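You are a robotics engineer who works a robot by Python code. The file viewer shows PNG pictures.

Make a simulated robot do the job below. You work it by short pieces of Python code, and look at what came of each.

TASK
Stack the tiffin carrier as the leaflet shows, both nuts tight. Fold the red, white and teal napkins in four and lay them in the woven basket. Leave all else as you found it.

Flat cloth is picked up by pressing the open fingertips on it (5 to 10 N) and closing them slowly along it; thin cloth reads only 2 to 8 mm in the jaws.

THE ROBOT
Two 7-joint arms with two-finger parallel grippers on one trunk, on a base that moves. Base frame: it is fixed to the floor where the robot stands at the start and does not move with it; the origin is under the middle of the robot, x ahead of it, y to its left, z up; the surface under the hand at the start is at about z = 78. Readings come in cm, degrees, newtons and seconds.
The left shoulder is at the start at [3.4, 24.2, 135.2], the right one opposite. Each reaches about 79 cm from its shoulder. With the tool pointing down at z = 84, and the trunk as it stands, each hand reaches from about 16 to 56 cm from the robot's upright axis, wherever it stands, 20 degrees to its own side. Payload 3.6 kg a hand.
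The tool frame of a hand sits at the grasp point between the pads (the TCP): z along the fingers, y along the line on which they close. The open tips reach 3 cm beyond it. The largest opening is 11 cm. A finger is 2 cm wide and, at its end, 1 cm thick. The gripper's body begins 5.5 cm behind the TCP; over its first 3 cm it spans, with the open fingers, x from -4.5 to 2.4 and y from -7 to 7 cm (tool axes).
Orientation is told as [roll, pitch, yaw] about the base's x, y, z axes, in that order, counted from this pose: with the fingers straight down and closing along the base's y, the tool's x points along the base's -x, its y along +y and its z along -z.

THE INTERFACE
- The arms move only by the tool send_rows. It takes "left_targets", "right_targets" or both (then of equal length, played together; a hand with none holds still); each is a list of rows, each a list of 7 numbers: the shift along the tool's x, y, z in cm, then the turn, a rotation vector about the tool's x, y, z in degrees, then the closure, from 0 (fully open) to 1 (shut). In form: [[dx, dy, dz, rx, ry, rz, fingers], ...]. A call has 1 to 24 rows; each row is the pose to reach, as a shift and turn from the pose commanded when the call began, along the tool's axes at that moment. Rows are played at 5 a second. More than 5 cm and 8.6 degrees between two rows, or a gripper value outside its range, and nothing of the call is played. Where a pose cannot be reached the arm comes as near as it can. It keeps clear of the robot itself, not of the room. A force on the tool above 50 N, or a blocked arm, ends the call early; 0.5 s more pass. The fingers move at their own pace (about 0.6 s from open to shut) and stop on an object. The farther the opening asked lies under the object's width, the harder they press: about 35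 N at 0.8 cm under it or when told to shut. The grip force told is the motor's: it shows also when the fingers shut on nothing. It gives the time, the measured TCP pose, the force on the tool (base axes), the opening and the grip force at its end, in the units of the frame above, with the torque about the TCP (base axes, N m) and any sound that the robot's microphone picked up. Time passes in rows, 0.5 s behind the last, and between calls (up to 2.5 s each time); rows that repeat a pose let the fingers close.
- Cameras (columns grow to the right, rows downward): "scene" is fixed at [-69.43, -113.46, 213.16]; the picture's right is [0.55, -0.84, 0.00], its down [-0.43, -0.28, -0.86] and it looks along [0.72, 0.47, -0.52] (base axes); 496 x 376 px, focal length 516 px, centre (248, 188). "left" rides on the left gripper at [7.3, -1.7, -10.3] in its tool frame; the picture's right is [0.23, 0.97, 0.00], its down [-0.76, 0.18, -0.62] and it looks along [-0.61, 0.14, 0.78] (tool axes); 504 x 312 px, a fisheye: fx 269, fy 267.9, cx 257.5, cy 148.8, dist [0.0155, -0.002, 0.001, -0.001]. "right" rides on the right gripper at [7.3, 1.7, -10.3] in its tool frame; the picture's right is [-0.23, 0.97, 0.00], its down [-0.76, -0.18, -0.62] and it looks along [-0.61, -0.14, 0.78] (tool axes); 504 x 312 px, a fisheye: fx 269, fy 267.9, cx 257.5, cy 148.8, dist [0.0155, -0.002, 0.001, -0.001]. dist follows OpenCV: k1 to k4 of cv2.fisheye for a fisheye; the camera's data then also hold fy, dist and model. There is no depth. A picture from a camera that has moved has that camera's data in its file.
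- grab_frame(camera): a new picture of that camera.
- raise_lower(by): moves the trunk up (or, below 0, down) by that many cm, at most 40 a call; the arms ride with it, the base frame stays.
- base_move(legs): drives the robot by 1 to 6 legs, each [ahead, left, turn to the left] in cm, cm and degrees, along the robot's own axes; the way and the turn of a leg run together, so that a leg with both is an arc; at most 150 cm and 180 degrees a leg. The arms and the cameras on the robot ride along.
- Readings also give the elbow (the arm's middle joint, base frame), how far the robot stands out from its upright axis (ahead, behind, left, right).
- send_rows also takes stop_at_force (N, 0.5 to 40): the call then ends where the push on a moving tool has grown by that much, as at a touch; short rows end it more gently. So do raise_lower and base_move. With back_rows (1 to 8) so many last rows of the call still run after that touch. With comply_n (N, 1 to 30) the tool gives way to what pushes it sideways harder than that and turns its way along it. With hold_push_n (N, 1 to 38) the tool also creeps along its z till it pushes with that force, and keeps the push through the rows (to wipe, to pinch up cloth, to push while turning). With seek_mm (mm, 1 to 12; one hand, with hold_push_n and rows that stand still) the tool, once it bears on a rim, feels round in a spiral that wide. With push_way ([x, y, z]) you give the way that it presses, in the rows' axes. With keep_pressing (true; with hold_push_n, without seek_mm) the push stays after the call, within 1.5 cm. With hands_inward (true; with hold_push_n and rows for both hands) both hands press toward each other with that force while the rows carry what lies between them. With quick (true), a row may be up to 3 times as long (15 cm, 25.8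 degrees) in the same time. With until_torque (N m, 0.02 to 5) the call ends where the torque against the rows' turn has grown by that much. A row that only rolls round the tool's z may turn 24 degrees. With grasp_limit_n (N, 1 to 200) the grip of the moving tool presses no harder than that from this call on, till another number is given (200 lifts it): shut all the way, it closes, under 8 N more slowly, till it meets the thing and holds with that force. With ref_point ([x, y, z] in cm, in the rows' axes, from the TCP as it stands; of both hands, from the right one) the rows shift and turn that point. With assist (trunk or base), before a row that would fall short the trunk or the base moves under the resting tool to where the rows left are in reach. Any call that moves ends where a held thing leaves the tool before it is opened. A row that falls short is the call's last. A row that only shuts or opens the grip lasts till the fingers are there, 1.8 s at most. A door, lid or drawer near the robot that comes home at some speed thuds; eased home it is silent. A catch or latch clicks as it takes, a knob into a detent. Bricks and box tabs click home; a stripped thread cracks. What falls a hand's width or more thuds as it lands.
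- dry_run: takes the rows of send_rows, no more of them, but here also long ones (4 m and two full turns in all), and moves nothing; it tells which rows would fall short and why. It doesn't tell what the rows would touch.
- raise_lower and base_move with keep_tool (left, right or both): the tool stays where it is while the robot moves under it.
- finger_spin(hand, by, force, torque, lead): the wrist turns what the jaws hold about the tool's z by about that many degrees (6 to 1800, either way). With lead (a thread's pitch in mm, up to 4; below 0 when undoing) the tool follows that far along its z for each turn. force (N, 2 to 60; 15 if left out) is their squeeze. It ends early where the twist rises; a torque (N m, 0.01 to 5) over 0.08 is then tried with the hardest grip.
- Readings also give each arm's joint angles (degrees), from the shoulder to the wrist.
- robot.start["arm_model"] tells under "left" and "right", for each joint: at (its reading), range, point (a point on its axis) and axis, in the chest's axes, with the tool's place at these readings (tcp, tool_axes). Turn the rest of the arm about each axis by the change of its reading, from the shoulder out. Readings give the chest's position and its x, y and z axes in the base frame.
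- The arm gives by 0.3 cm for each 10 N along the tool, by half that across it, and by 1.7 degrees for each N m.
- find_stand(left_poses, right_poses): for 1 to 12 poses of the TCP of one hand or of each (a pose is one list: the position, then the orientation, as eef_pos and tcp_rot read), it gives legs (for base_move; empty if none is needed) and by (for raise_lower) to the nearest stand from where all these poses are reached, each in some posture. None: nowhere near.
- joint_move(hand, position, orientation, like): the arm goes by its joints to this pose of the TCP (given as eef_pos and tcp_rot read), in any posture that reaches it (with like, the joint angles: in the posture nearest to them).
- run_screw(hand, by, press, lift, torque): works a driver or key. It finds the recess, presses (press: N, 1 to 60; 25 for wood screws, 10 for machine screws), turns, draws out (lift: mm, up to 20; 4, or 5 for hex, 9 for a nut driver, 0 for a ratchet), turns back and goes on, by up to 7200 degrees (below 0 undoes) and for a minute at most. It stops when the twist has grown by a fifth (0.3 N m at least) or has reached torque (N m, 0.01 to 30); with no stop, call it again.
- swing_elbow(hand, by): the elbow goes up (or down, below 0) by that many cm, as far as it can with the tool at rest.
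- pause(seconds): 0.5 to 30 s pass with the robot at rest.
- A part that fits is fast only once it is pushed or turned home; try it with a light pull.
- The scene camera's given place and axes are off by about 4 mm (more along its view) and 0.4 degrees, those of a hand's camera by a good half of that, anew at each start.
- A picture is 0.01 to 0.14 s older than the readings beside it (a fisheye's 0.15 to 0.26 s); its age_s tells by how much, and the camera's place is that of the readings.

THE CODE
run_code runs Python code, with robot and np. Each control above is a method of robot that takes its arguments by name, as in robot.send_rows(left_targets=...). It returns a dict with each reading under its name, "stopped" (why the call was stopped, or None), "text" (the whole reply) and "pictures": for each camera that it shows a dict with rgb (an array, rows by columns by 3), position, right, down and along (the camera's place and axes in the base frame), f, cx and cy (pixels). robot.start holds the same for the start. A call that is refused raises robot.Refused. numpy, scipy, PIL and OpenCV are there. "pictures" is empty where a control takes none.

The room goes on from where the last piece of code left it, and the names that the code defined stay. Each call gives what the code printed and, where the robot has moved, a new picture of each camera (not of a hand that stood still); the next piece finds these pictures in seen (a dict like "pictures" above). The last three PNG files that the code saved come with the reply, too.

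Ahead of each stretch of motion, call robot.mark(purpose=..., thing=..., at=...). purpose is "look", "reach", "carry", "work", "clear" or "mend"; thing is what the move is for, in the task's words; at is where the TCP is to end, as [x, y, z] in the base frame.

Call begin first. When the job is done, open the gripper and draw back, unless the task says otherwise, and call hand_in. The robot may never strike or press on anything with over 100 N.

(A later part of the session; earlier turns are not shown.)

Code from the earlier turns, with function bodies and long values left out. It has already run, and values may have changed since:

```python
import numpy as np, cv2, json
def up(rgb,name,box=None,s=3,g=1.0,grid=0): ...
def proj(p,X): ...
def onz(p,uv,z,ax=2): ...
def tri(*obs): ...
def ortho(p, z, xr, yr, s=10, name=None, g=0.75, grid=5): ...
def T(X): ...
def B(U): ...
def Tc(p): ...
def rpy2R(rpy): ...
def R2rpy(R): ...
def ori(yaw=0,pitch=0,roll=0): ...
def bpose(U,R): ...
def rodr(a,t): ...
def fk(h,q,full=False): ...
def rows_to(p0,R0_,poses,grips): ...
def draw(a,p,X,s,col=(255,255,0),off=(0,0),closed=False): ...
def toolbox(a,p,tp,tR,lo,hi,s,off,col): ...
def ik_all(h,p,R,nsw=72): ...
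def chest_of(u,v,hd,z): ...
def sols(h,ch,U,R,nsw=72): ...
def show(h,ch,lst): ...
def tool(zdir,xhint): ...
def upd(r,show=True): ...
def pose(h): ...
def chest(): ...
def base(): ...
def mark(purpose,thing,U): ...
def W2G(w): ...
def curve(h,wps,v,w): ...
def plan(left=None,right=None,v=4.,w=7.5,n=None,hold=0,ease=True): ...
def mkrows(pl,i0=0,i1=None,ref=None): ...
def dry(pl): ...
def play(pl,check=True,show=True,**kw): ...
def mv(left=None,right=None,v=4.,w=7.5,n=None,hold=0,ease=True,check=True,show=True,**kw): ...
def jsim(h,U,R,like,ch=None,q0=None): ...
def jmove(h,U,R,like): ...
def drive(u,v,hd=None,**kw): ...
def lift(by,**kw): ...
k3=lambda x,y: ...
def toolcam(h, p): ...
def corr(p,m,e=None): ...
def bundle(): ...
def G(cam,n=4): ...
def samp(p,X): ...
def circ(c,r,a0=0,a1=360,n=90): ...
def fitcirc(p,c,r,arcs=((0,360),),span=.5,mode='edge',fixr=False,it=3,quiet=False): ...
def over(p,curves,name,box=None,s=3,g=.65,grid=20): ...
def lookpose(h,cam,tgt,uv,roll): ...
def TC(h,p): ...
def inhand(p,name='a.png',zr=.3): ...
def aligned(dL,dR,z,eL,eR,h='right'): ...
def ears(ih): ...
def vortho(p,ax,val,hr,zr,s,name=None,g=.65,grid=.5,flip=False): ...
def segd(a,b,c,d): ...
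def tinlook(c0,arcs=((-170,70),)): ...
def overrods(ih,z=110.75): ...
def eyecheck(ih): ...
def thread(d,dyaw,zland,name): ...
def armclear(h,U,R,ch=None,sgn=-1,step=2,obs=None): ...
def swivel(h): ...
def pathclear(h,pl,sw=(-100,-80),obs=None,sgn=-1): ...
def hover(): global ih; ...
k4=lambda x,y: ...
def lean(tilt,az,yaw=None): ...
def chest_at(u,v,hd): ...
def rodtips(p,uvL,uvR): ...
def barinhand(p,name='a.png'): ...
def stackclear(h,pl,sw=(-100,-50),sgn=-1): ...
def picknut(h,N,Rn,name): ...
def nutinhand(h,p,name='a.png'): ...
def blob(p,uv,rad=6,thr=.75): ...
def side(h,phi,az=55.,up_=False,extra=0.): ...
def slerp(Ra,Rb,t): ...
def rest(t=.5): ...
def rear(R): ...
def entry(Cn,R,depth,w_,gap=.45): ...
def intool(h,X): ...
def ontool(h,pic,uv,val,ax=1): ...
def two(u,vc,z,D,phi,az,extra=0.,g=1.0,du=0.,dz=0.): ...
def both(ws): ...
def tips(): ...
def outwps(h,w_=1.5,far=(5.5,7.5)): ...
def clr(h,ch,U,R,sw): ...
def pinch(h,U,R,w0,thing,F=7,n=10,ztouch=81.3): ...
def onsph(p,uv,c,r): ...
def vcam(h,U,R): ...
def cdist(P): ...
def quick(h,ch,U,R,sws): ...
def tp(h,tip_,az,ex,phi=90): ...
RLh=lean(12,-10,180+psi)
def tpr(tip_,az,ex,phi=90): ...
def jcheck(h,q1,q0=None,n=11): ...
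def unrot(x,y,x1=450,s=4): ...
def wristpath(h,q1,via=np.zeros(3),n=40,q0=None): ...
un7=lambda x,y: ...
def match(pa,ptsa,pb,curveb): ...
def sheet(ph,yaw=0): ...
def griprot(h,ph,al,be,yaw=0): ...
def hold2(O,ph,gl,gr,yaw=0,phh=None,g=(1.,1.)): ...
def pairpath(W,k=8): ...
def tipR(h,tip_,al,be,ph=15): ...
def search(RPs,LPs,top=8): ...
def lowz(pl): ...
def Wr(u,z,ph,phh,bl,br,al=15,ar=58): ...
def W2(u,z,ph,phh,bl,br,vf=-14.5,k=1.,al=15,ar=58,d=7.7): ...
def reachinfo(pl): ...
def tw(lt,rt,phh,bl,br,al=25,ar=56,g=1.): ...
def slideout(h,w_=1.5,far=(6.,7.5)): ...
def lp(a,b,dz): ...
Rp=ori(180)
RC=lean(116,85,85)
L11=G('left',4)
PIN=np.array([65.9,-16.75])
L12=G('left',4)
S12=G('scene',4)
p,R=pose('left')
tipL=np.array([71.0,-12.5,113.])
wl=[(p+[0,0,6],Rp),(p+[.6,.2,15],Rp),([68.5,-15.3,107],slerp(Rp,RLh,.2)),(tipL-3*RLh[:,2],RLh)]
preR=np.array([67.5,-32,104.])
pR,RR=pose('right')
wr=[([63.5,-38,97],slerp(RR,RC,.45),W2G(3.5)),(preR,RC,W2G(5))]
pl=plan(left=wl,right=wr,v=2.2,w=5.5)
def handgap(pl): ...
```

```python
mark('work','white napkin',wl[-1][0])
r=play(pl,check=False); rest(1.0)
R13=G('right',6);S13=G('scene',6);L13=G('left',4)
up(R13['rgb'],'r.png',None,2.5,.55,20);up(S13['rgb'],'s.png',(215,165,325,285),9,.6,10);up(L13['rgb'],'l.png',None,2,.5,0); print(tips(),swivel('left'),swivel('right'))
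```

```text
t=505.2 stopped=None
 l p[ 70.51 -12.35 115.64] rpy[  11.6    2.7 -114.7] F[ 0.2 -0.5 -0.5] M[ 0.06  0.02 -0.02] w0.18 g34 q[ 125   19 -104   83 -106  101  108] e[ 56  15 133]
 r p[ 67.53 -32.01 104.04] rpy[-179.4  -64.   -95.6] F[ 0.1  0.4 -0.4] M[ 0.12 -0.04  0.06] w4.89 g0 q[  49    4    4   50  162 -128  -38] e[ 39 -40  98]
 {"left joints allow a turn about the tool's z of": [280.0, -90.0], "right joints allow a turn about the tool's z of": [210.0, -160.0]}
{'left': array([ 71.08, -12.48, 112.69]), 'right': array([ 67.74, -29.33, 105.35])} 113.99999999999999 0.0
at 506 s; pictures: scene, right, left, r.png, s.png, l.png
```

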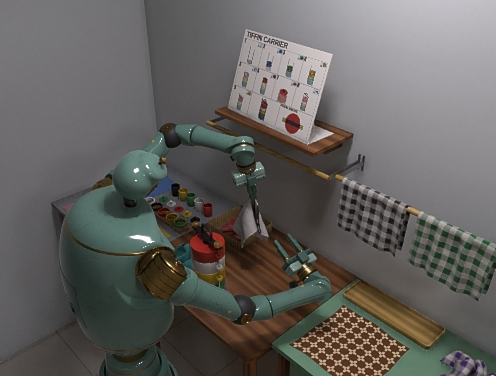

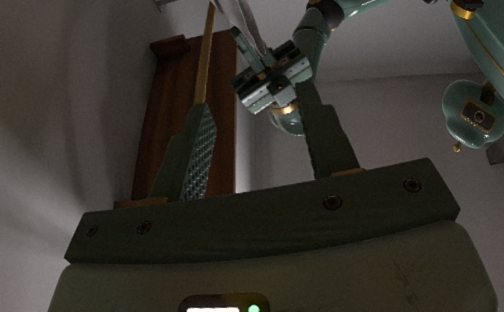

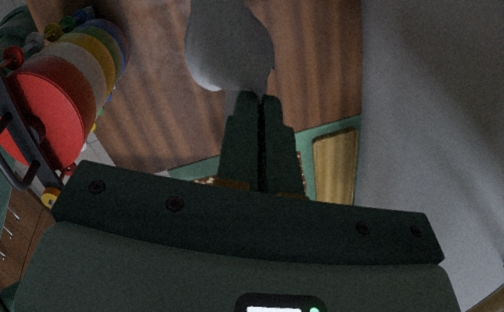

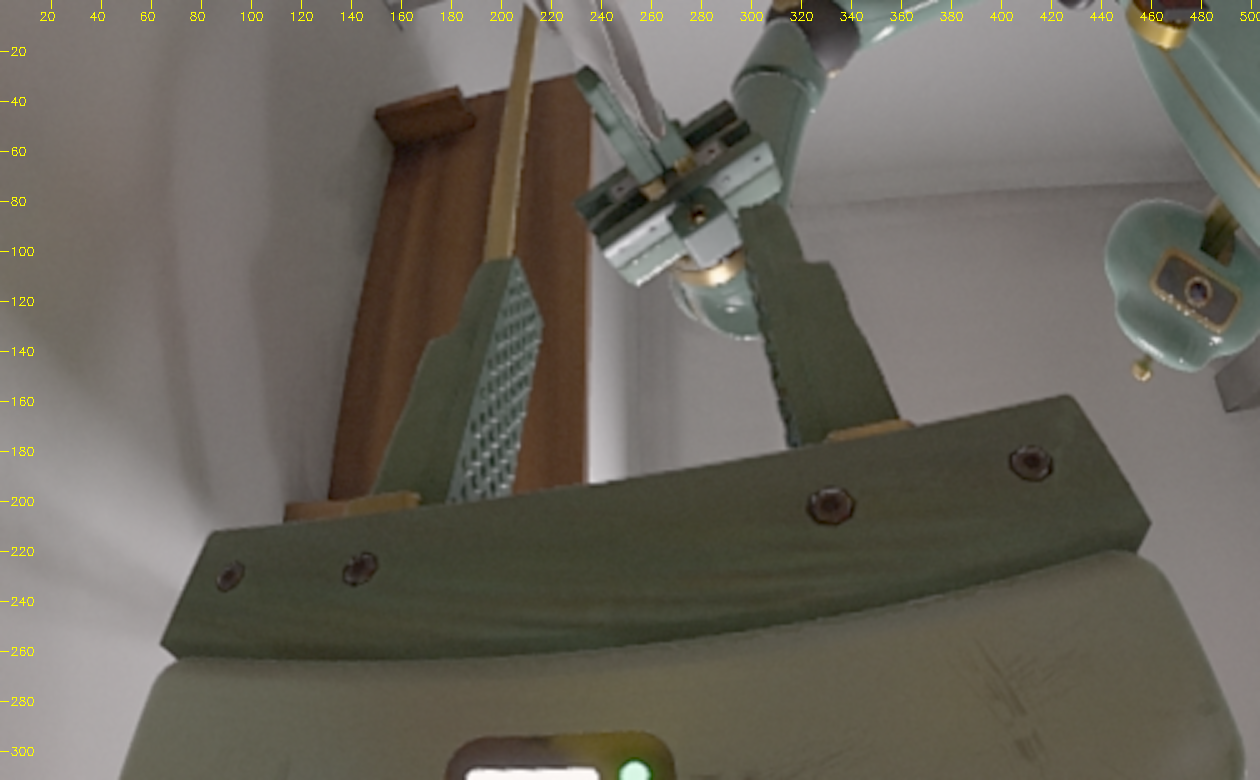

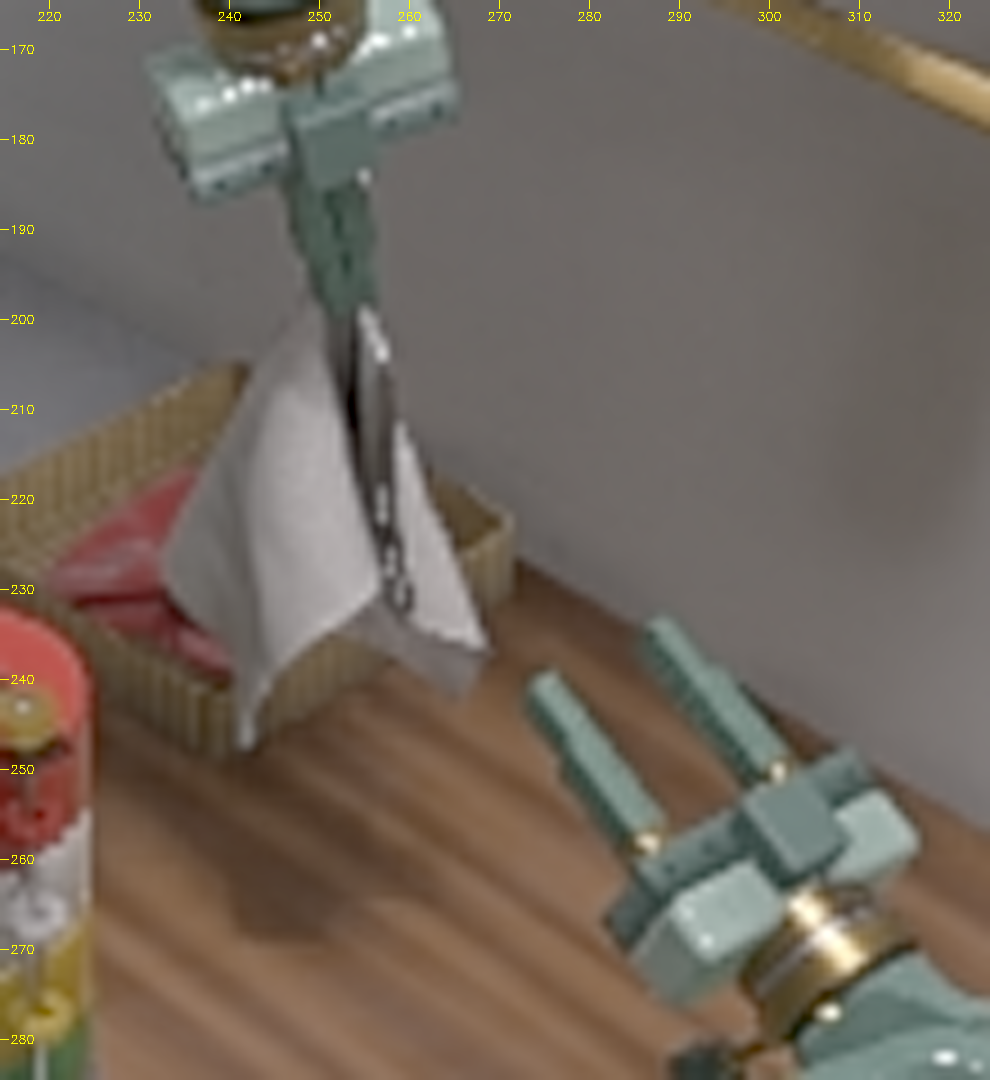

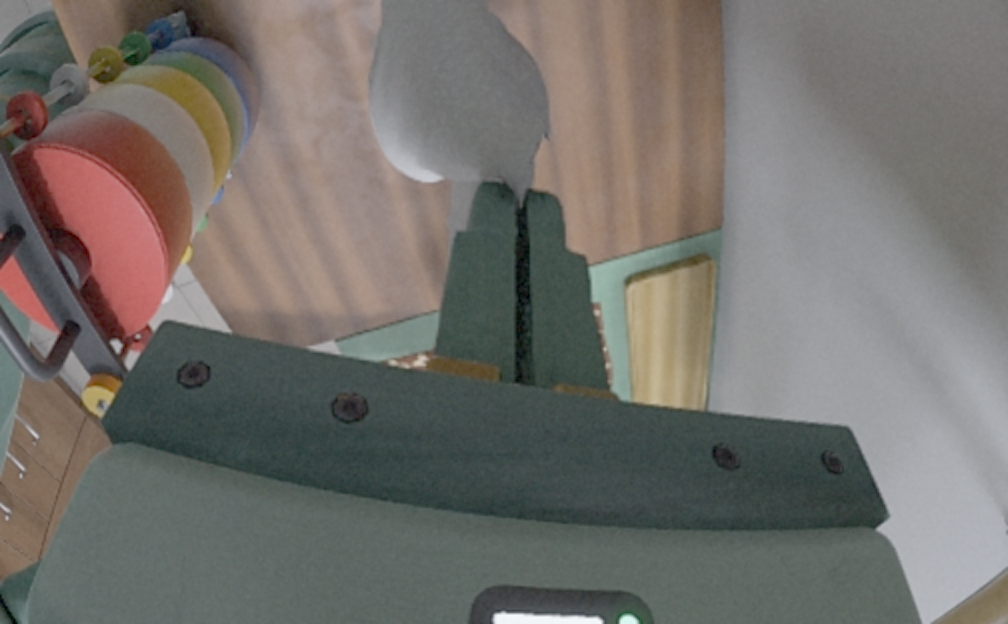

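```python
S13=G('scene',14); R13=G('right',12)
up(S13['rgb'],'s.png',(228,190,278,252),18,.7,5); up(R13['rgb'],'r.png',(200,0,290,75),12,.6,5)
print('left tip in scene',proj(S13,tips()['left']),'in right',proj(R13,tips()['left']))
```

```text
left tip in scene [254.01 196.52] in right [237.16  27.23]
at 506 s; pictures: s.png, r.png
```

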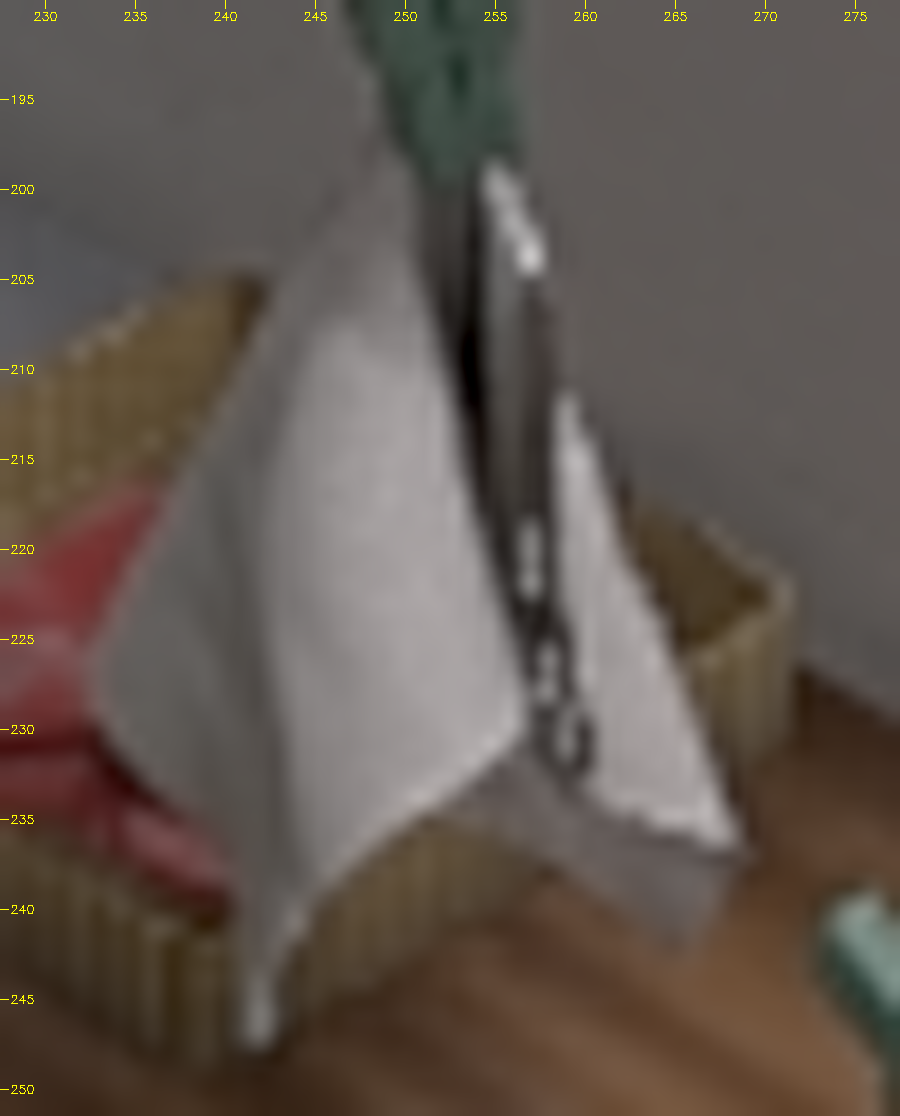

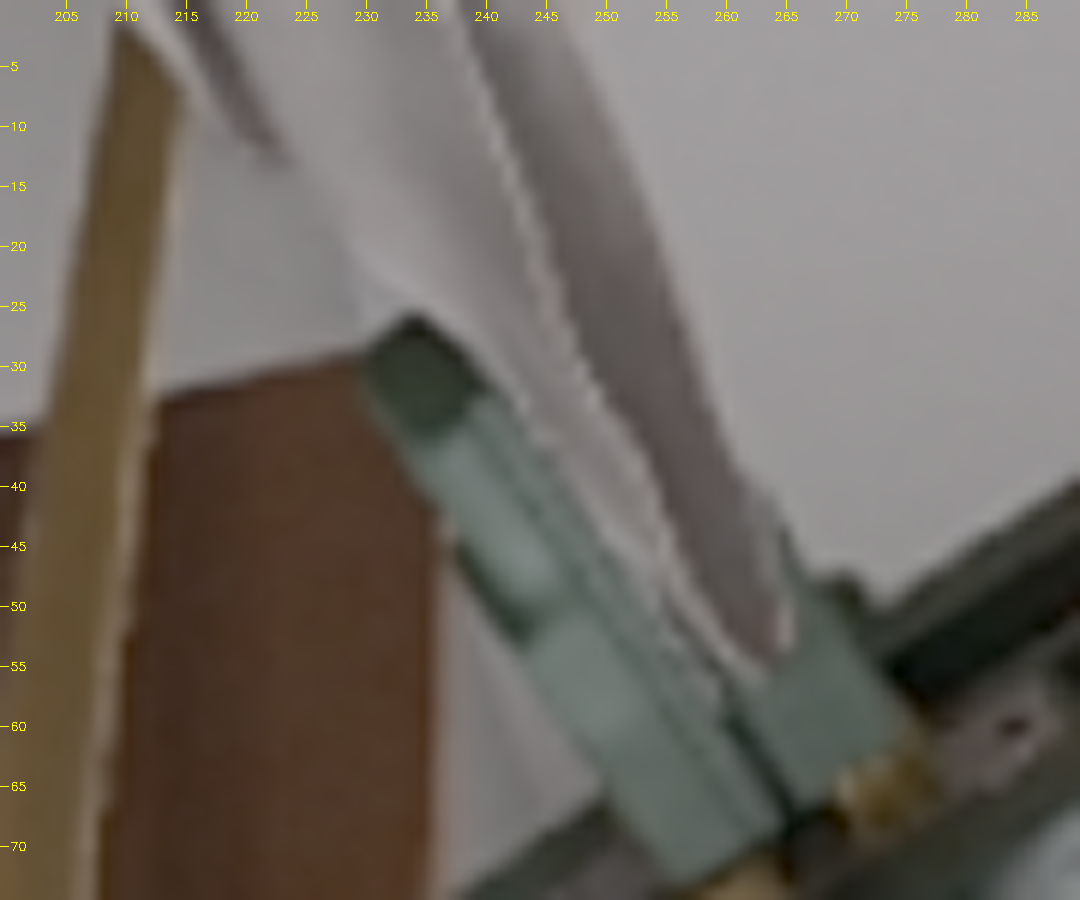

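```python
print('apex',tri((S13,(257,204.5)),(R13,(263,56))))
print('far hem'); match(R13,[(255,45),(249,32),(244,18),(238,0)],S13,[(257,204.5),(257.5,212),(258,220),(258.5,226),(259,232)])
print('near hem'); match(R13,[(262,42),(258,30),(253,15),(247,0)],S13,[(257,204.5),(256.6,212),(256.8,220),(257.5,228)])
tl=tips()['left']
for uv in[(257.5,228),(259,232),(256,230.5),(268.5,237),(242,247),(265.5,242),(232.5,228)]:
    print(uv,[onz(S13,uv,v_,1).round(1).tolist() for v_ in(-18,-16,-14,-12,-8)])
```

```text
apex (array([ 68.05, -17.46, 113.04]), [[0.7, -0.3], [1.9, -1.8]])
far hem
[255  45] [ 68.8  -16.55 112.22] 2.6 [257. 204.]
[249  32] [ 69.24 -15.98 110.89] 0.0 [257. 206.]
[244  18] [ 69.27 -16.13 108.86] 0.0 [257. 211.]
[238   0] [ 69.24 -16.38 106.48] 0.0 [258. 217.]
near hem
[262  42] [ 68.07 -17.04 111.64] 0.0 [257. 207.]
[258  30] [ 68.16 -16.87 110.1 ] 0.0 [257. 210.]
[253  15] [ 68.25 -16.77 108.24] 0.0 [257. 214.]
[247   0] [ 68.41 -16.65 106.51] 0.0 [257. 218.]
(257.5, 228) [[67.5, -18.0, 103.2], [69.5, -16.0, 101.2], [71.5, -14.0, 99.1], [73.5, -12.0, 97.1], [77.5, -8.0, 93.1]]
(259, 232) [[68.3, -18.0, 101.0], [70.3, -16.0, 98.9], [72.3, -14.0, 96.9], [74.3, -12.0, 94.8], [78.4, -8.0, 90.7]]
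(256, 230.5) [[66.7, -18.0, 102.4], [68.7, -16.0, 100.4], [70.7, -14.0, 98.4], [72.7, -12.0, 96.3], [76.7, -8.0, 92.3]]
(268.5, 237) [[73.4, -18.0, 96.1], [75.5, -16.0, 93.9], [77.6, -14.0, 91.8], [79.7, -12.0, 89.6], [84.0, -8.0, 85.3]]
(242, 247) [[59.7, -18.0, 98.7], [61.5, -16.0, 96.6], [63.4, -14.0, 94.5], [65.3, -12.0, 92.4], [69.0, -8.0, 88.1]]
(265.5, 242) [[71.8, -18.0, 94.5], [73.9, -16.0, 92.4], [76.0, -14.0, 90.2], [78.1, -12.0, 88.0], [82.2, -8.0, 83.6]]
(232.5, 228) [[55.3, -18.0, 109.2], [57.1, -16.0, 107.3], [58.9, -14.0, 105.4], [60.6, -12.0, 103.5], [64.2, -8.0, 99.7]]
at 506 s; pictures: none, as the robot has not moved
```

```python
L13=G('left',10)
cs=[[onz(S13,uv,v_,1) for v_ in np.linspace(-20,-4,9)] for uv in[(256,230.5),(268.5,237),(259,232)]]
over(L13,cs,'l.png',(160,0,330,140),7,.55,10)
for c in cs: print([ (round(x[1]),proj(L13,x).round().astype(int).tolist()) for x in c])
```

```text
[(-20, [193, 149]), (-18, [204, 116]), (-16, [216, 85]), (-14, [227, 55]), (-12, [238, 29]), (-10, [248, 5]), (-8, [258, -17]), (-6, [266, -35]), (-4, [274, -52])]
[(-20, [245, 100]), (-18, [255, 73]), (-16, [265, 49]), (-14, [274, 26]), (-12, [282, 6]), (-10, [289, -12]), (-8, [295, -28]), (-6, [301, -43]), (-4, [307, -55])]
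[(-20, [206, 137]), (-18, [218, 105]), (-16, [229, 75]), (-14, [240, 47]), (-12, [250, 22]), (-10, [259, 0]), (-8, [268, -20]), (-6, [276, -37]), (-4, [283, -53])]
at 506 s; pictures: l.png
```

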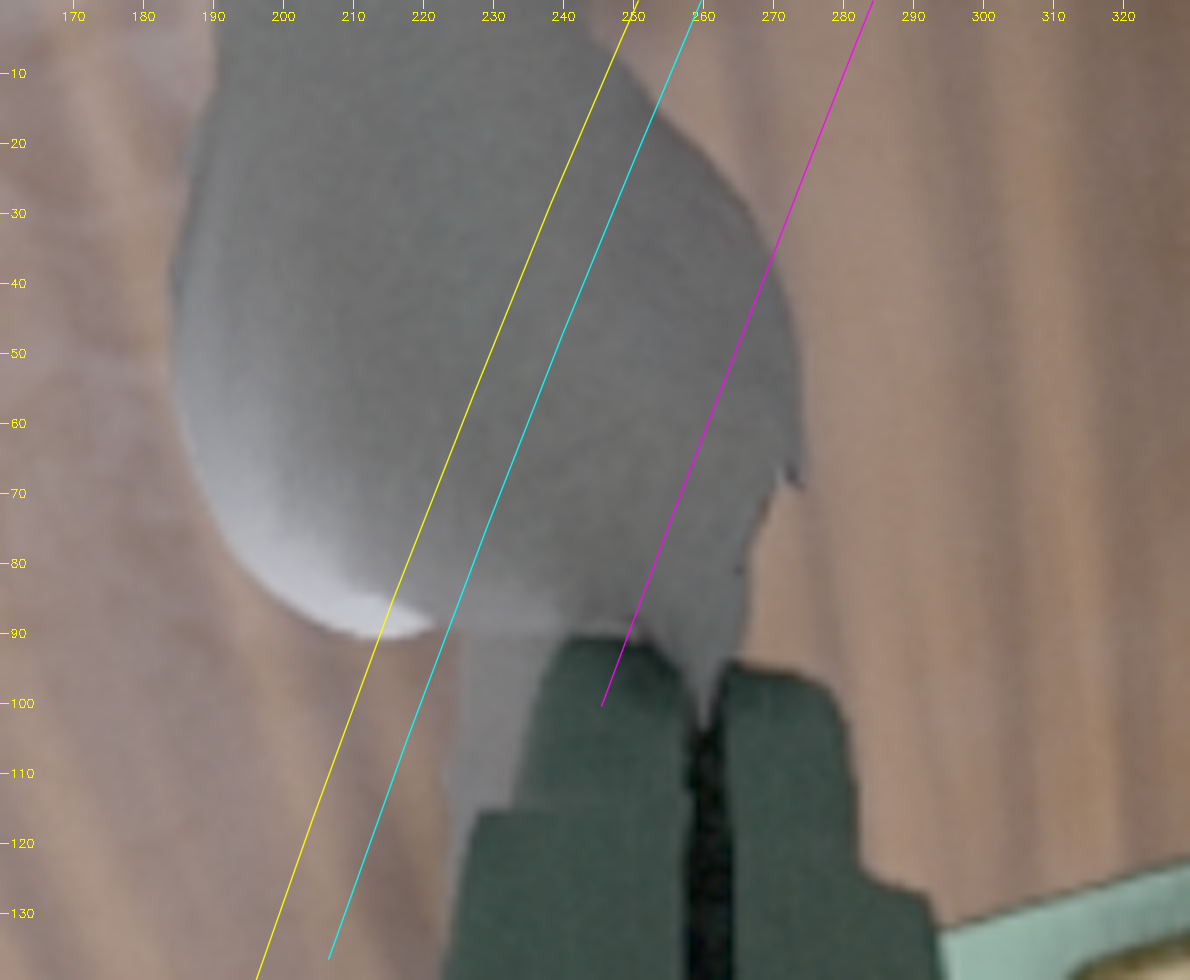

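```python
RC2=lean(114,74,74); f=RC2[:,2]
tipR=np.array([69.4,-14.5,109.8]); w2=tipR-3*f
pl=plan(right=[(w2-5*f,RC2,W2G(3.4))],v=3,w=6); print(len(pl['right']),dry(pl)); stackclear('right',pl,(-30,20),0)
mark('reach','white napkin',w2)
r=play(pl,check=False)
R14=G('right',8); S14=G('scene',8)
up(R14['rgb'],'r.png',(150,0,370,190),5,.6,10); up(S14['rgb'],'s.png',(228,190,298,260),14,.7,5)
print([proj(R14,x).round() for x in([68.05,-17.46,113.04],[69.24,-16,110.9],[68.16,-16.87,110.1],[68.8,-16.5,106.5],[69.6,-16.2,100.3],[68.4,-16.3,100.7])])
```

```text
5 every row is in reach
  arm/wrist/body: 13.0/26.4/17.5 11.6/23.6/15.2 10.2/20.9/13.1 8.8/18.1/11.2 8.2/17.0/10.3
t=507.9 stopped=None
 l p[ 70.48 -12.34 115.63] rpy[  11.5    2.7 -114.8] F[ 0.2 -0.6 -0.4] M[ 0.08  0.04 -0.02] w0.18 g35 q[ 125   19 -104   83 -106  101  108] e[ 56  15 133]
 r p[ 67.42 -21.57 106.56] rpy[ 179.4  -66.  -105.6] F[ 0.3  0.4 -0.3] M[ 0.11 -0.06  0.08] w3.29 g0 q[  36  -11    6   78  132 -101  -45] e[ 35 -31  94]
 {"right joints allow a turn about the tool's z of": [240.0, -40.0]}
[array([274., 130.]), array([256.,  97.]), array([267., 101.]), array([245.,  60.]), array([196., -35.]), array([223., -31.])]
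at 508 s; pictures: scene, right, r.png, s.png
```

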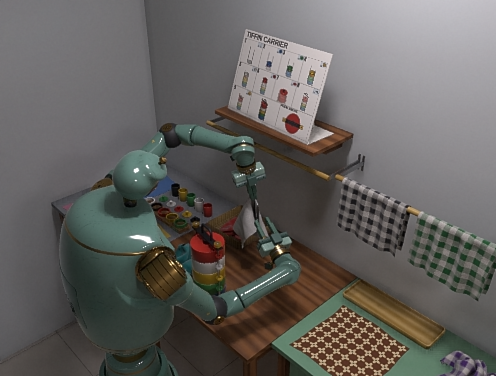

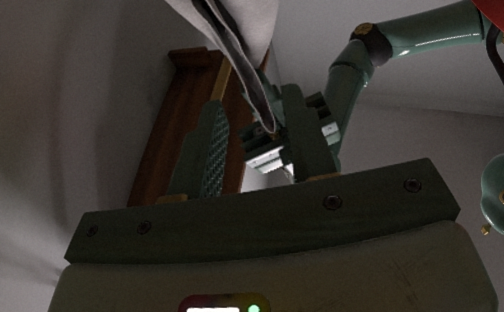

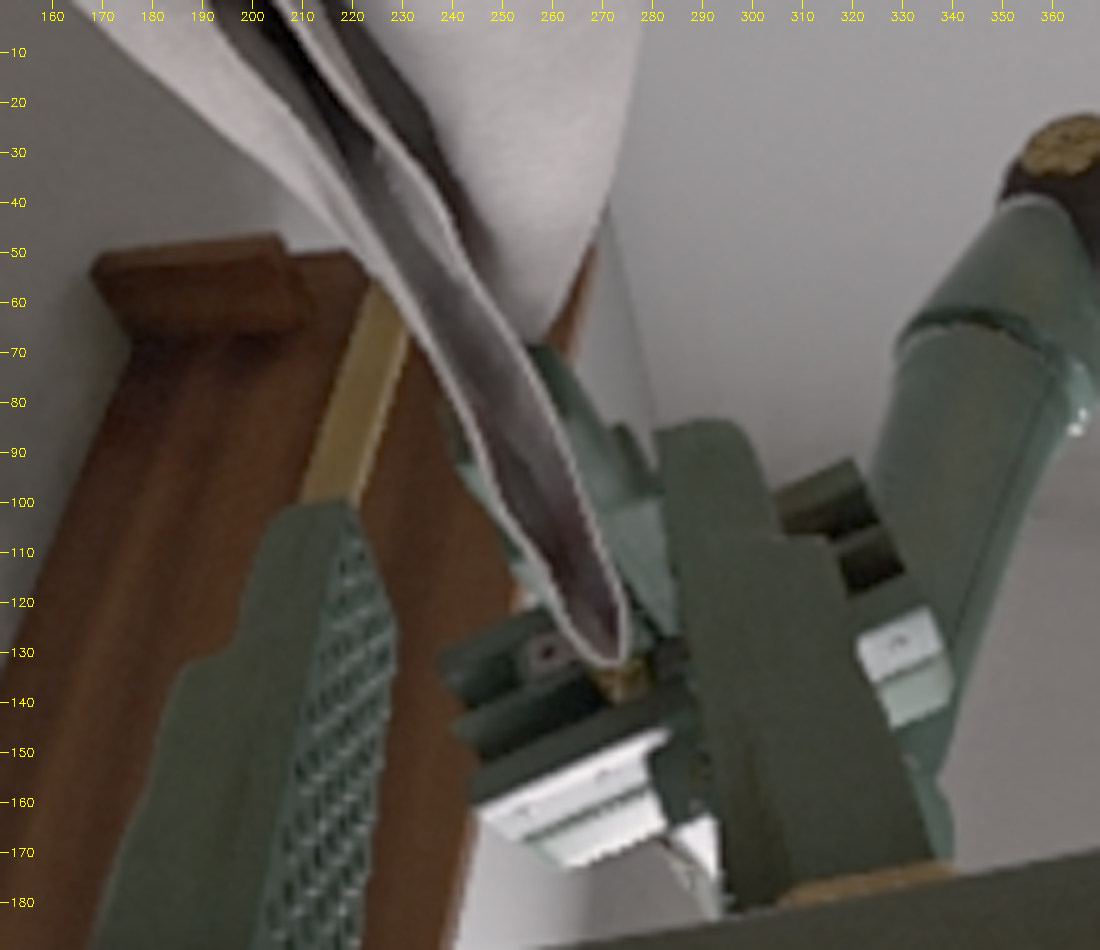

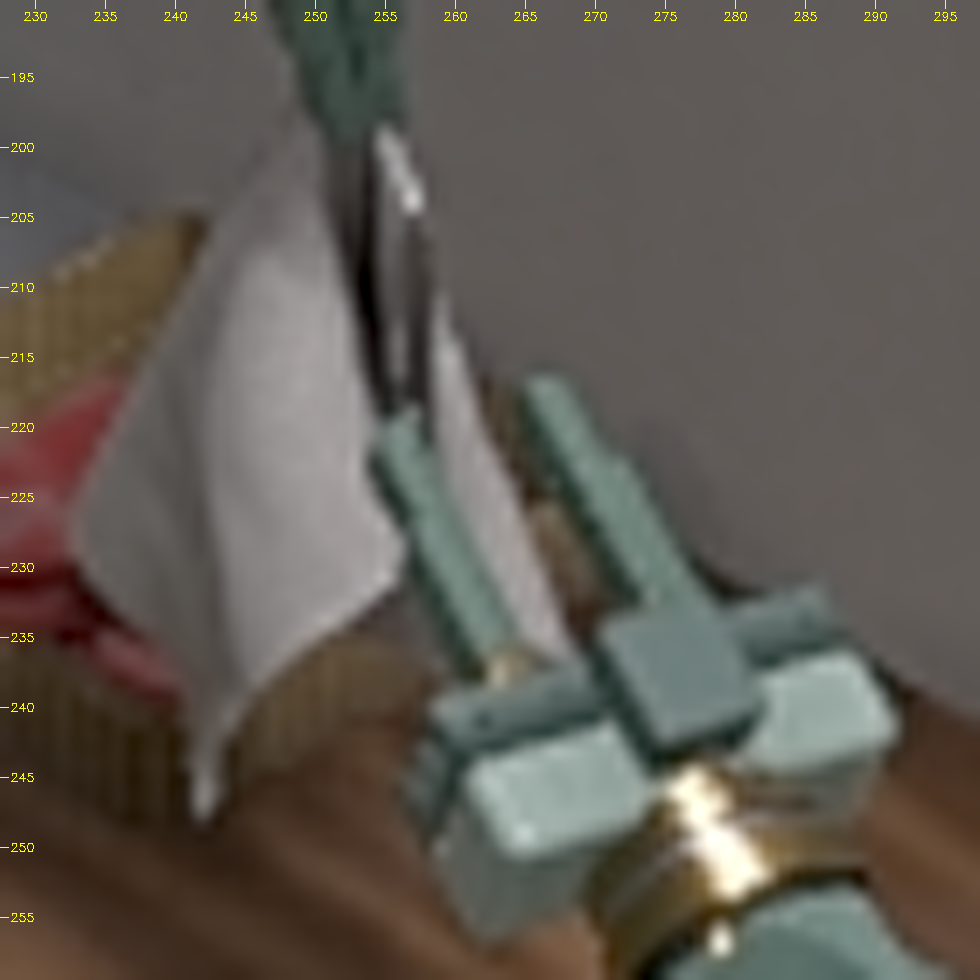

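```python
far14=[(268,131),(260,119),(250,101),(244,86),(238,74),(226,54),(212,30),(203,17),(192,0)]
near14=[(274,128),(274,118),(267,99),(262,84),(255,70),(243,53),(237,38),(222,23),(205,0)]
print('far'); match(R13,[(255,45),(249,32),(244,18),(238,0)],R14,far14)
print('near'); match(R13,[(262,42),(258,30),(253,15),(247,0)],R14,near14)
print('low by scene'); match(R14,[(212,30),(192,0)],S13,[(257,204.5),(257.5,212),(258,220),(258.5,226),(259,232)]); match(R14,[(237,38),(222,23),(205,0)],S13,[(257,204.5),(256.6,212),(256.8,220),(257.5,228)])
print('apex',tri((R13,(263,56)),(R14,(271.5,132))),'swivel',swivel('right'))
pl=plan(right=[(w2,RC2),(w2+[.4,0,-5.3],RC2)],v=2)
for sw in[(-25,-15),(-10,0),(0,10),(10,20)]: stackclear('right',pl,sw,0)
```

```text
far
[255  45] [ 68.74 -17.61 111.39] 0.2 [261. 120.]
[249  32] [ 68.95 -17.53 109.62] 0.2 [252. 104.]
[244  18] [ 69.   -17.51 107.86] 0.2 [245.  88.]
[238   0] [ 68.96 -17.84 105.56] 0.3 [233.  66.]
near
[262  42] [ 68.1  -16.75 111.9 ] 0.2 [273. 114.]
[258  30] [ 68.2  -16.61 110.31] 0.3 [267. 100.]
[253  15] [ 68.28 -16.56 108.39] 0.2 [260.  81.]
[247   0] [ 68.34 -17.03 106.27] 0.5 [250.  64.]
low by scene
[212  30] [ 71.68 -13.75 106.19] 0.0 [258. 212.]
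[192   0] [ 72.61 -12.93 104.05] 0.0 [258. 215.]
[237  38] [ 69.04 -16.05 105.16] 0.0 [257. 220.]
[222  23] [ 70.18 -14.89 104.85] 0.0 [257. 218.]
[205   0] [ 71.18 -13.89 103.66] 0.0 [257. 218.]
apex (array([ 68.28, -17.54, 113.19]), [[0.0, 0.0], [-0.0, -0.0]]) swivel 13.999999999999995
  arm/wrist/body: 13.9/16.1/9.6 12.5/14.9/8.7 11.7/14.4/8.4 11.7/14.5/8.5 11.6/14.6/8.7 11.4/14.6/8.8 11.4/14.6/8.8
  arm/wrist/body: 10.9/16.1/9.6 9.6/14.9/8.7 8.8/14.4/8.4 8.7/14.5/8.5 8.7/14.6/8.7 8.8/14.6/8.8 8.8/14.6/8.8
  arm/wrist/body: 9.1/16.1/9.6 7.8/14.9/8.7 7.1/14.4/8.4 7.1/14.5/8.5 7.1/14.6/8.7 7.2/14.6/8.8 7.3/14.6/8.8
  arm/wrist/body: 7.3/16.1/9.6 6.1/14.9/8.7 5.4/14.4/8.4 5.3/14.5/8.5 5.5/14.6/8.7 5.7/14.6/8.8 5.8/14.6/8.8
at 508 s; pictures: none, as the robot has not moved
```

```python
t1=np.array([69.3,-14.8,109.9]); t2=np.array([69.3,-15.1,104.8])
mark('reach','white napkin',t2-3*f)
r=mv(right=[(t1-4.2*f,RC2,W2G(3.2)),(t1-3*f,RC2,W2G(2.6))],v=1.6,check=False,show=False)
r=mv(right=[(t1-3*f-[0,0,.5],RC2,W2G(1.3)),(t2-3*f,RC2,W2G(1.3))],v=.8,check=False)
R15=G('right',8); S15=G('scene',8); L15=G('left',6)
up(R15['rgb'],'r.png',(130,0,390,220),4,.55,10); up(S15['rgb'],'s.png',(228,190,298,260),14,.7,5); up(L15['rgb'],'l.png',(160,0,330,190),5,.55,10)
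```

```text
t=511.1 stopped=None
 l p[ 70.48 -12.34 115.63] rpy[  11.5    2.7 -114.8] F[ 0.1 -0.5 -0.2] M[ 0.07  0.03 -0.02] w0.18 g35 q[ 125   19 -104   83 -106  101  108] e[ 56  15 133]
 r p[ 68.54 -17.76 103.64] rpy[-179.4  -66.1 -106.6] F[ 0.2  0.5 -0.2] M[ 0.11 -0.06  0.07] w1.31 g0 q[ 36 -11   0  70 132 -96 -56] e[ 35 -30  94]
 {"right joints allow a turn about the tool's z of": [250.0, -40.0]}
at 511 s; pictures: scene, right, r.png, s.png, l.png
```

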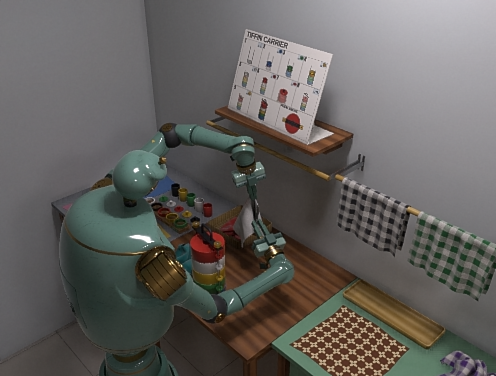

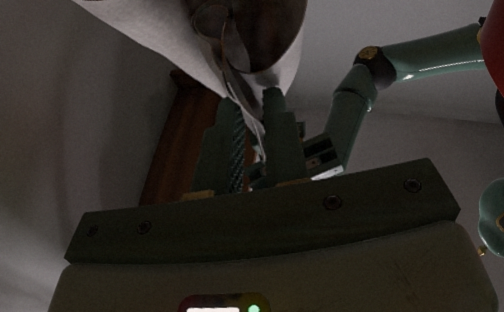

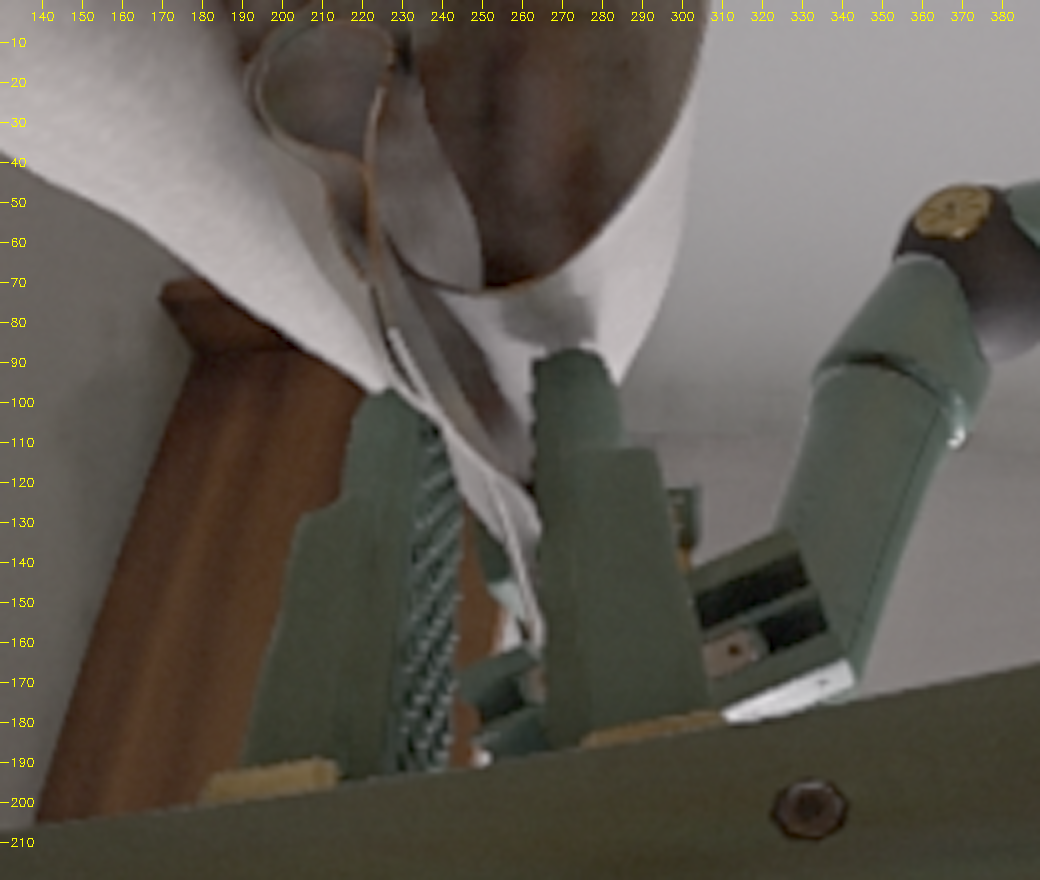

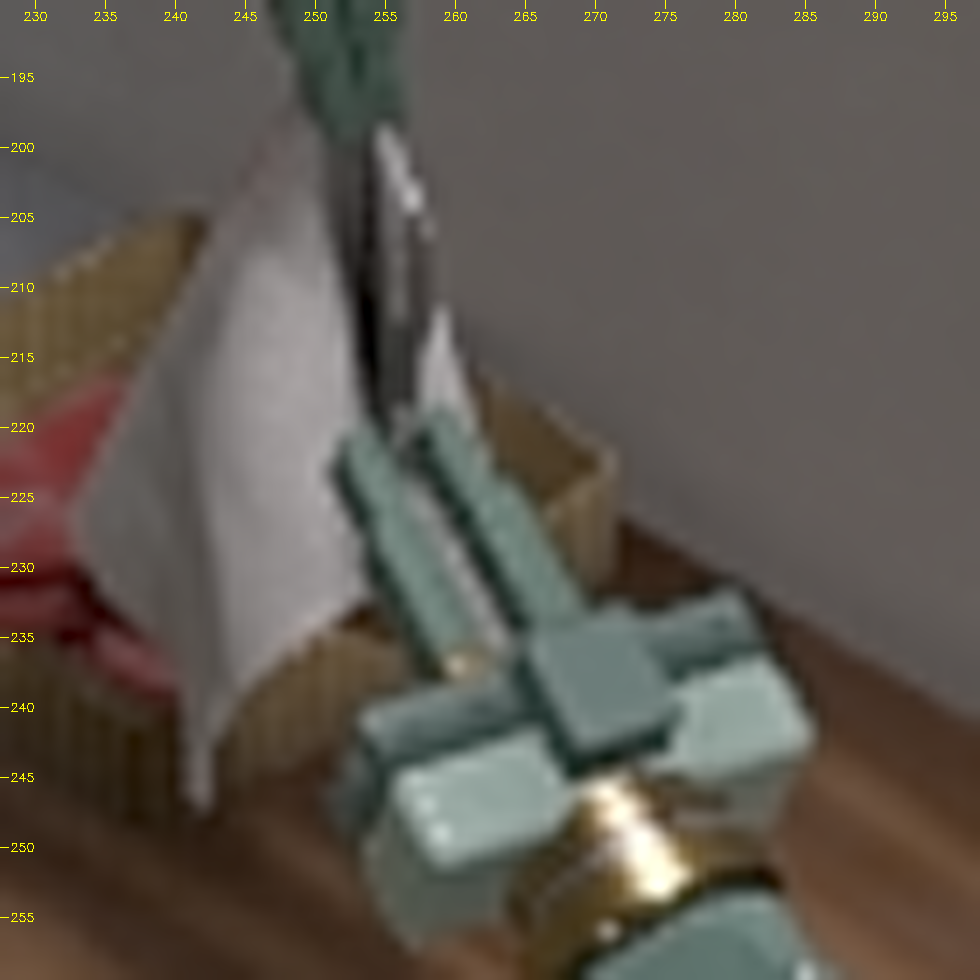

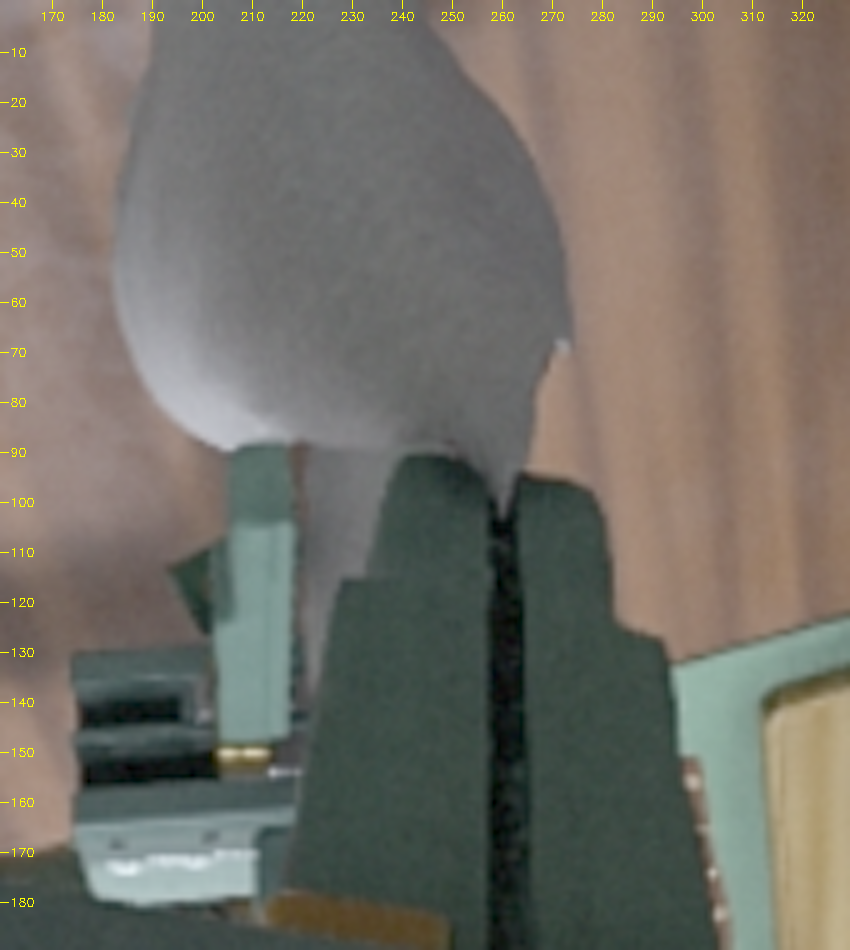

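```python
mark('reach','white napkin',pose('right')[0])
r=mv(right=[(None,None,1.0)],n=2,hold=2,check=False)
R16=G('right',8); up(R16['rgb'],'r.png',(170,0,330,190),5,.55,10)
tl_=tips(); dLR=np.linalg.norm(tl_['left']-tl_['right']); print(tl_,dLR)
print('right tip in left frame',intool('left',tl_['right']),'right f in left frame',(pose('left')[1].T@pose('right')[1][:,2]).round(2))
print('apex in left frame',intool('left',[68.28,-17.54,113.19]))
```

```text
t=512.5 stopped=None
 l p[ 70.48 -12.34 115.63] rpy[  11.5    2.7 -114.8] F[ 0.3 -0.3 -0.1] M[ 0.04  0.05 -0.03] w0.18 g35 q[ 125   19 -104   83 -106  101  108] e[ 56  15 133]
 r p[ 68.5  -17.75 103.61] rpy[-179.6  -66.1 -106.1] F[ 0.2  0.4 -0.1] M[ 0.08 -0.05  0.08] w0.22 g35 q[ 36 -11   0  70 132 -96 -56] e[ 35 -30  94]
 {"right joints allow a turn about the tool's z of": [250.0, -40.0]}
{'left': array([ 71.08, -12.47, 112.69]), 'right': array([ 69.24, -15.11, 104.83])} 8.49322082604709
right tip in left frame [-3.54 -2.09 10.44] right f in left frame [ 0.92 -0.07 -0.38]
apex in left frame [-5.75 -0.25  2.16]
at 513 s; pictures: scene, right, r.png
```

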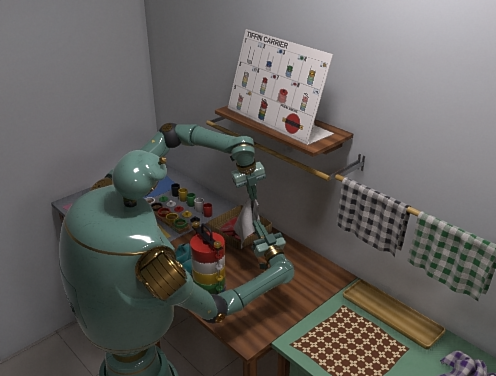

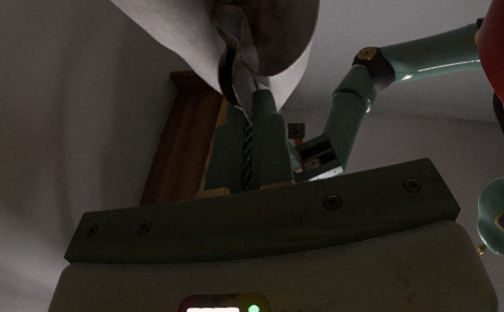

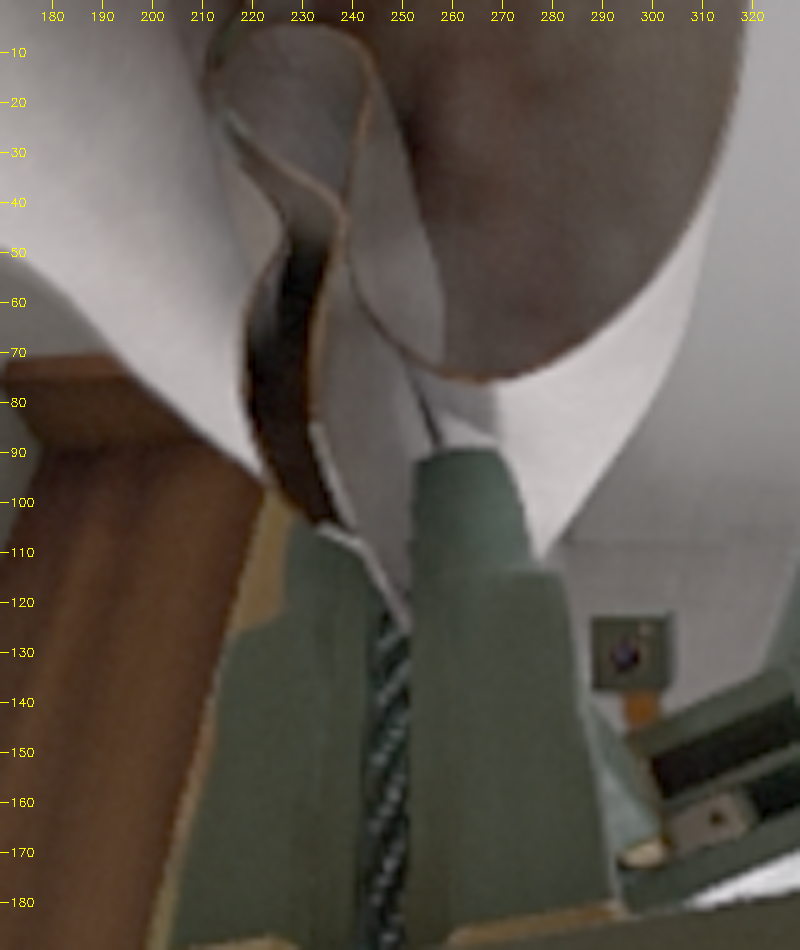

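```python
sL,tL,dW=5.6,1.1,8.35
def W3(u,z,ph,phh,bl,br,a=26.,vf=-14.5,al=15,ar=60):
    a=np.radians(a); return hold2([u,vf,z],ph,(sL,tL,al,bl),(sL-dW*np.sin(a),tL+dW*np.cos(a),ar,br),phh=phh)
Wa=W3(64.5,110,84,76,12,11)
ws=pairpath(Wa); pl=plan(**both(ws),v=2.2,w=5.5); print(len(pl['left']),dry(pl)); handgap(pl); reachinfo(pl)
stackclear('right',pl,(-10,20),0); stackclear('right',pl,(-50,-10),0); stackclear('left',pl,(70,120),0)
ch=chest(); 
for h in('left','right'): show(h,ch,[('w%d'%i,w[h][0],w[h][1]) for i,w in enumerate(ws[1::2])])
```

```text
17 every row is in reach
 hand gap [7.2, 7.2, 7.2, 7.3, 7.2, 7.2, 7.2, 7.1, 7.1, 7.0, 7.0, 7.0, 6.9, 6.9, 6.9, 6.8, 6.8]
  left reach [48.4, 47.6, 46.8, 46.1, 45.4, 44.7, 44.1, 43.6, 43.1, 42.7, 42.3, 42.1, 42.0, 42.0, 42.0, 42.2, 42.3]
  right reach [52.0, 51.2, 50.5, 49.8, 49.3, 48.8, 48.3, 48.0, 47.7, 47.5, 47.4, 47.3, 47.3, 47.4, 47.5, 47.6, 47.7]
  arm/wrist/body: 6.7/15.5/9.0 7.3/16.6/9.7 7.8/17.5/10.4 8.1/18.4/11.0 8.3/19.0/11.2 8.4/19.5/11.4 8.3/20.0/11.6 8.1/20.4/11.8 7.7/20.8/12.0 10.1/21.2/12.2 12.5/21.5/12.4 12.0/21.9/12.7 14.0/22.1/12.8 -99.0/22.4/13.0 -99.0/22.5/13.1 -99.0/22.6/13.1 -99.0/22.7/13.1
  arm/wrist/body: 11.3/15.5/9.0 12.4/16.6/9.7 13.3/17.5/10.4 14.1/18.4/11.0 14.7/19.0/11.2 15.2/19.5/11.4 15.5/20.0/11.6 15.6/20.4/11.8 15.6/20.8/12.0 15.4/21.2/12.2 15.1/21.5/12.4 14.6/21.9/12.7 14.0/22.1/12.8 15.6/22.4/13.0 14.8/22.5/13.1 16.3/22.6/13.1 15.9/22.7/13.1
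  arm/wrist/body: 16.5/23.0/15.2 17.3/22.8/14.9 18.0/22.5/14.6 18.7/22.1/14.2 19.3/21.7/13.8 19.8/21.3/13.4 20.3/20.9/13.0 20.3/20.5/12.5 20.1/20.0/12.1 19.8/19.5/11.7 19.3/18.9/11.3 18.8/18.0/10.6 18.2/17.2/9.7 17.6/16.4/8.8 17.1/15.7/7.9 16.5/15.0/7.2 16.3/14.8/6.9
w0        | n21 m 38 q[  90   25  -57   92  126 -123    5] e[ 59  19 118] | n21 m 52 q[ 109   31  -84   92 -110   97  112] e[ 58  22 126]
w1        | n27 m 44 q[  70   25  -37   99  120 -118   -1] e[ 57  20 109] | n28 m 45 q[  83   35  -57   99 -117   96  111] e[ 57  24 115]
w2        | n28 m 41 q[  53   21  -22  103  116 -110  -12] e[ 52  19 101] | n31 m 41 q[  58   31  -34  103 -118   93  106] e[ 53  24 104]
w3        | n33 m 42 q[ 41  22 -21 102 118 -88 -32] e[48 21 97] | n33 m 42 q[  41   22  -21  102 -114   88   97] e[48 21 97]
w0        | n30 m 32 q[ 43   9 -19  80 132 -87 -48] e[ 36 -41  96] | n35 m 57 q[ 76  34 -85  80 -17  54  54] e[ 39 -53 110]
w1        | n28 m 37 q[  51   14  -21   86  126 -103  -29] e[ 38 -44 100] | n30 m 58 q[ 85  38 -84  86 -47  57  81] e[ 38 -55 114]
w2        | n23 m 37 q[  62   15  -26   88  127 -123  -11] e[ 41 -45 104] | n27 m 56 q[ 98  37 -89  88 -68  69  95] e[ 40 -55 120]
w3        | n19 m 30 q[  81   21  -49   87  134 -124   -5] e[ 43 -48 113] | n23 m 53 q[108  30 -92  87 -86  86 100] e[ 42 -52 125]
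at 513 s; pictures: scene
```

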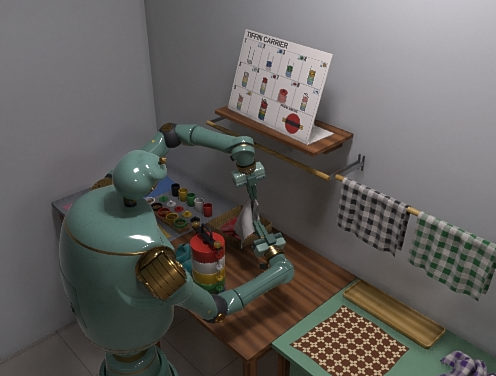

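```python
mark('work','white napkin',Wa['right'][0])
r=play(pl,check=False); rest(1.0)
R17=G('right',6);S17=G('scene',8);L17=G('left',6)
up(R17['rgb'],'r.png',None,2,.5,0);up(L17['rgb'],'l.png',None,2,.5,0);up(S17['rgb'],'s.png',(205,185,305,305),9,.6,10); print(tips(),swivel('left'),swivel('right'))
```

```text
t=516.8 stopped=None
 l p[ 65.58 -12.71 105.33] rpy[  31.5  -69.6 -131.9] F[ 2.8 -1.3  0. ] M[-0.01  0.12 -0.4 ] w0.18 g35 q[ 68  46 -66 102 -66  48  96] e[ 53  30 109]
 r p[ 64.7  -24.52 110.68] rpy[ -5.3 -28.9  98. ] F[ 0.2 -0.1 -0.9] M[ 0.09  0.03 -0.03] w0.22 g35 q[  78   19  -44   87  134 -130   -1] e[ 44 -47 112]
 {"left joints allow a turn about the tool's z of": [270.0, -150.0], "right joints allow a turn about the tool's z of": [220.0, -190.0]}
{'left': array([ 65.14, -15.54, 104.45]), 'right': array([ 64.77, -23.08, 108.06])} 74.00000000000003 -49.99999999999999
at 518 s; pictures: scene, right, left, r.png, l.png, s.png
```

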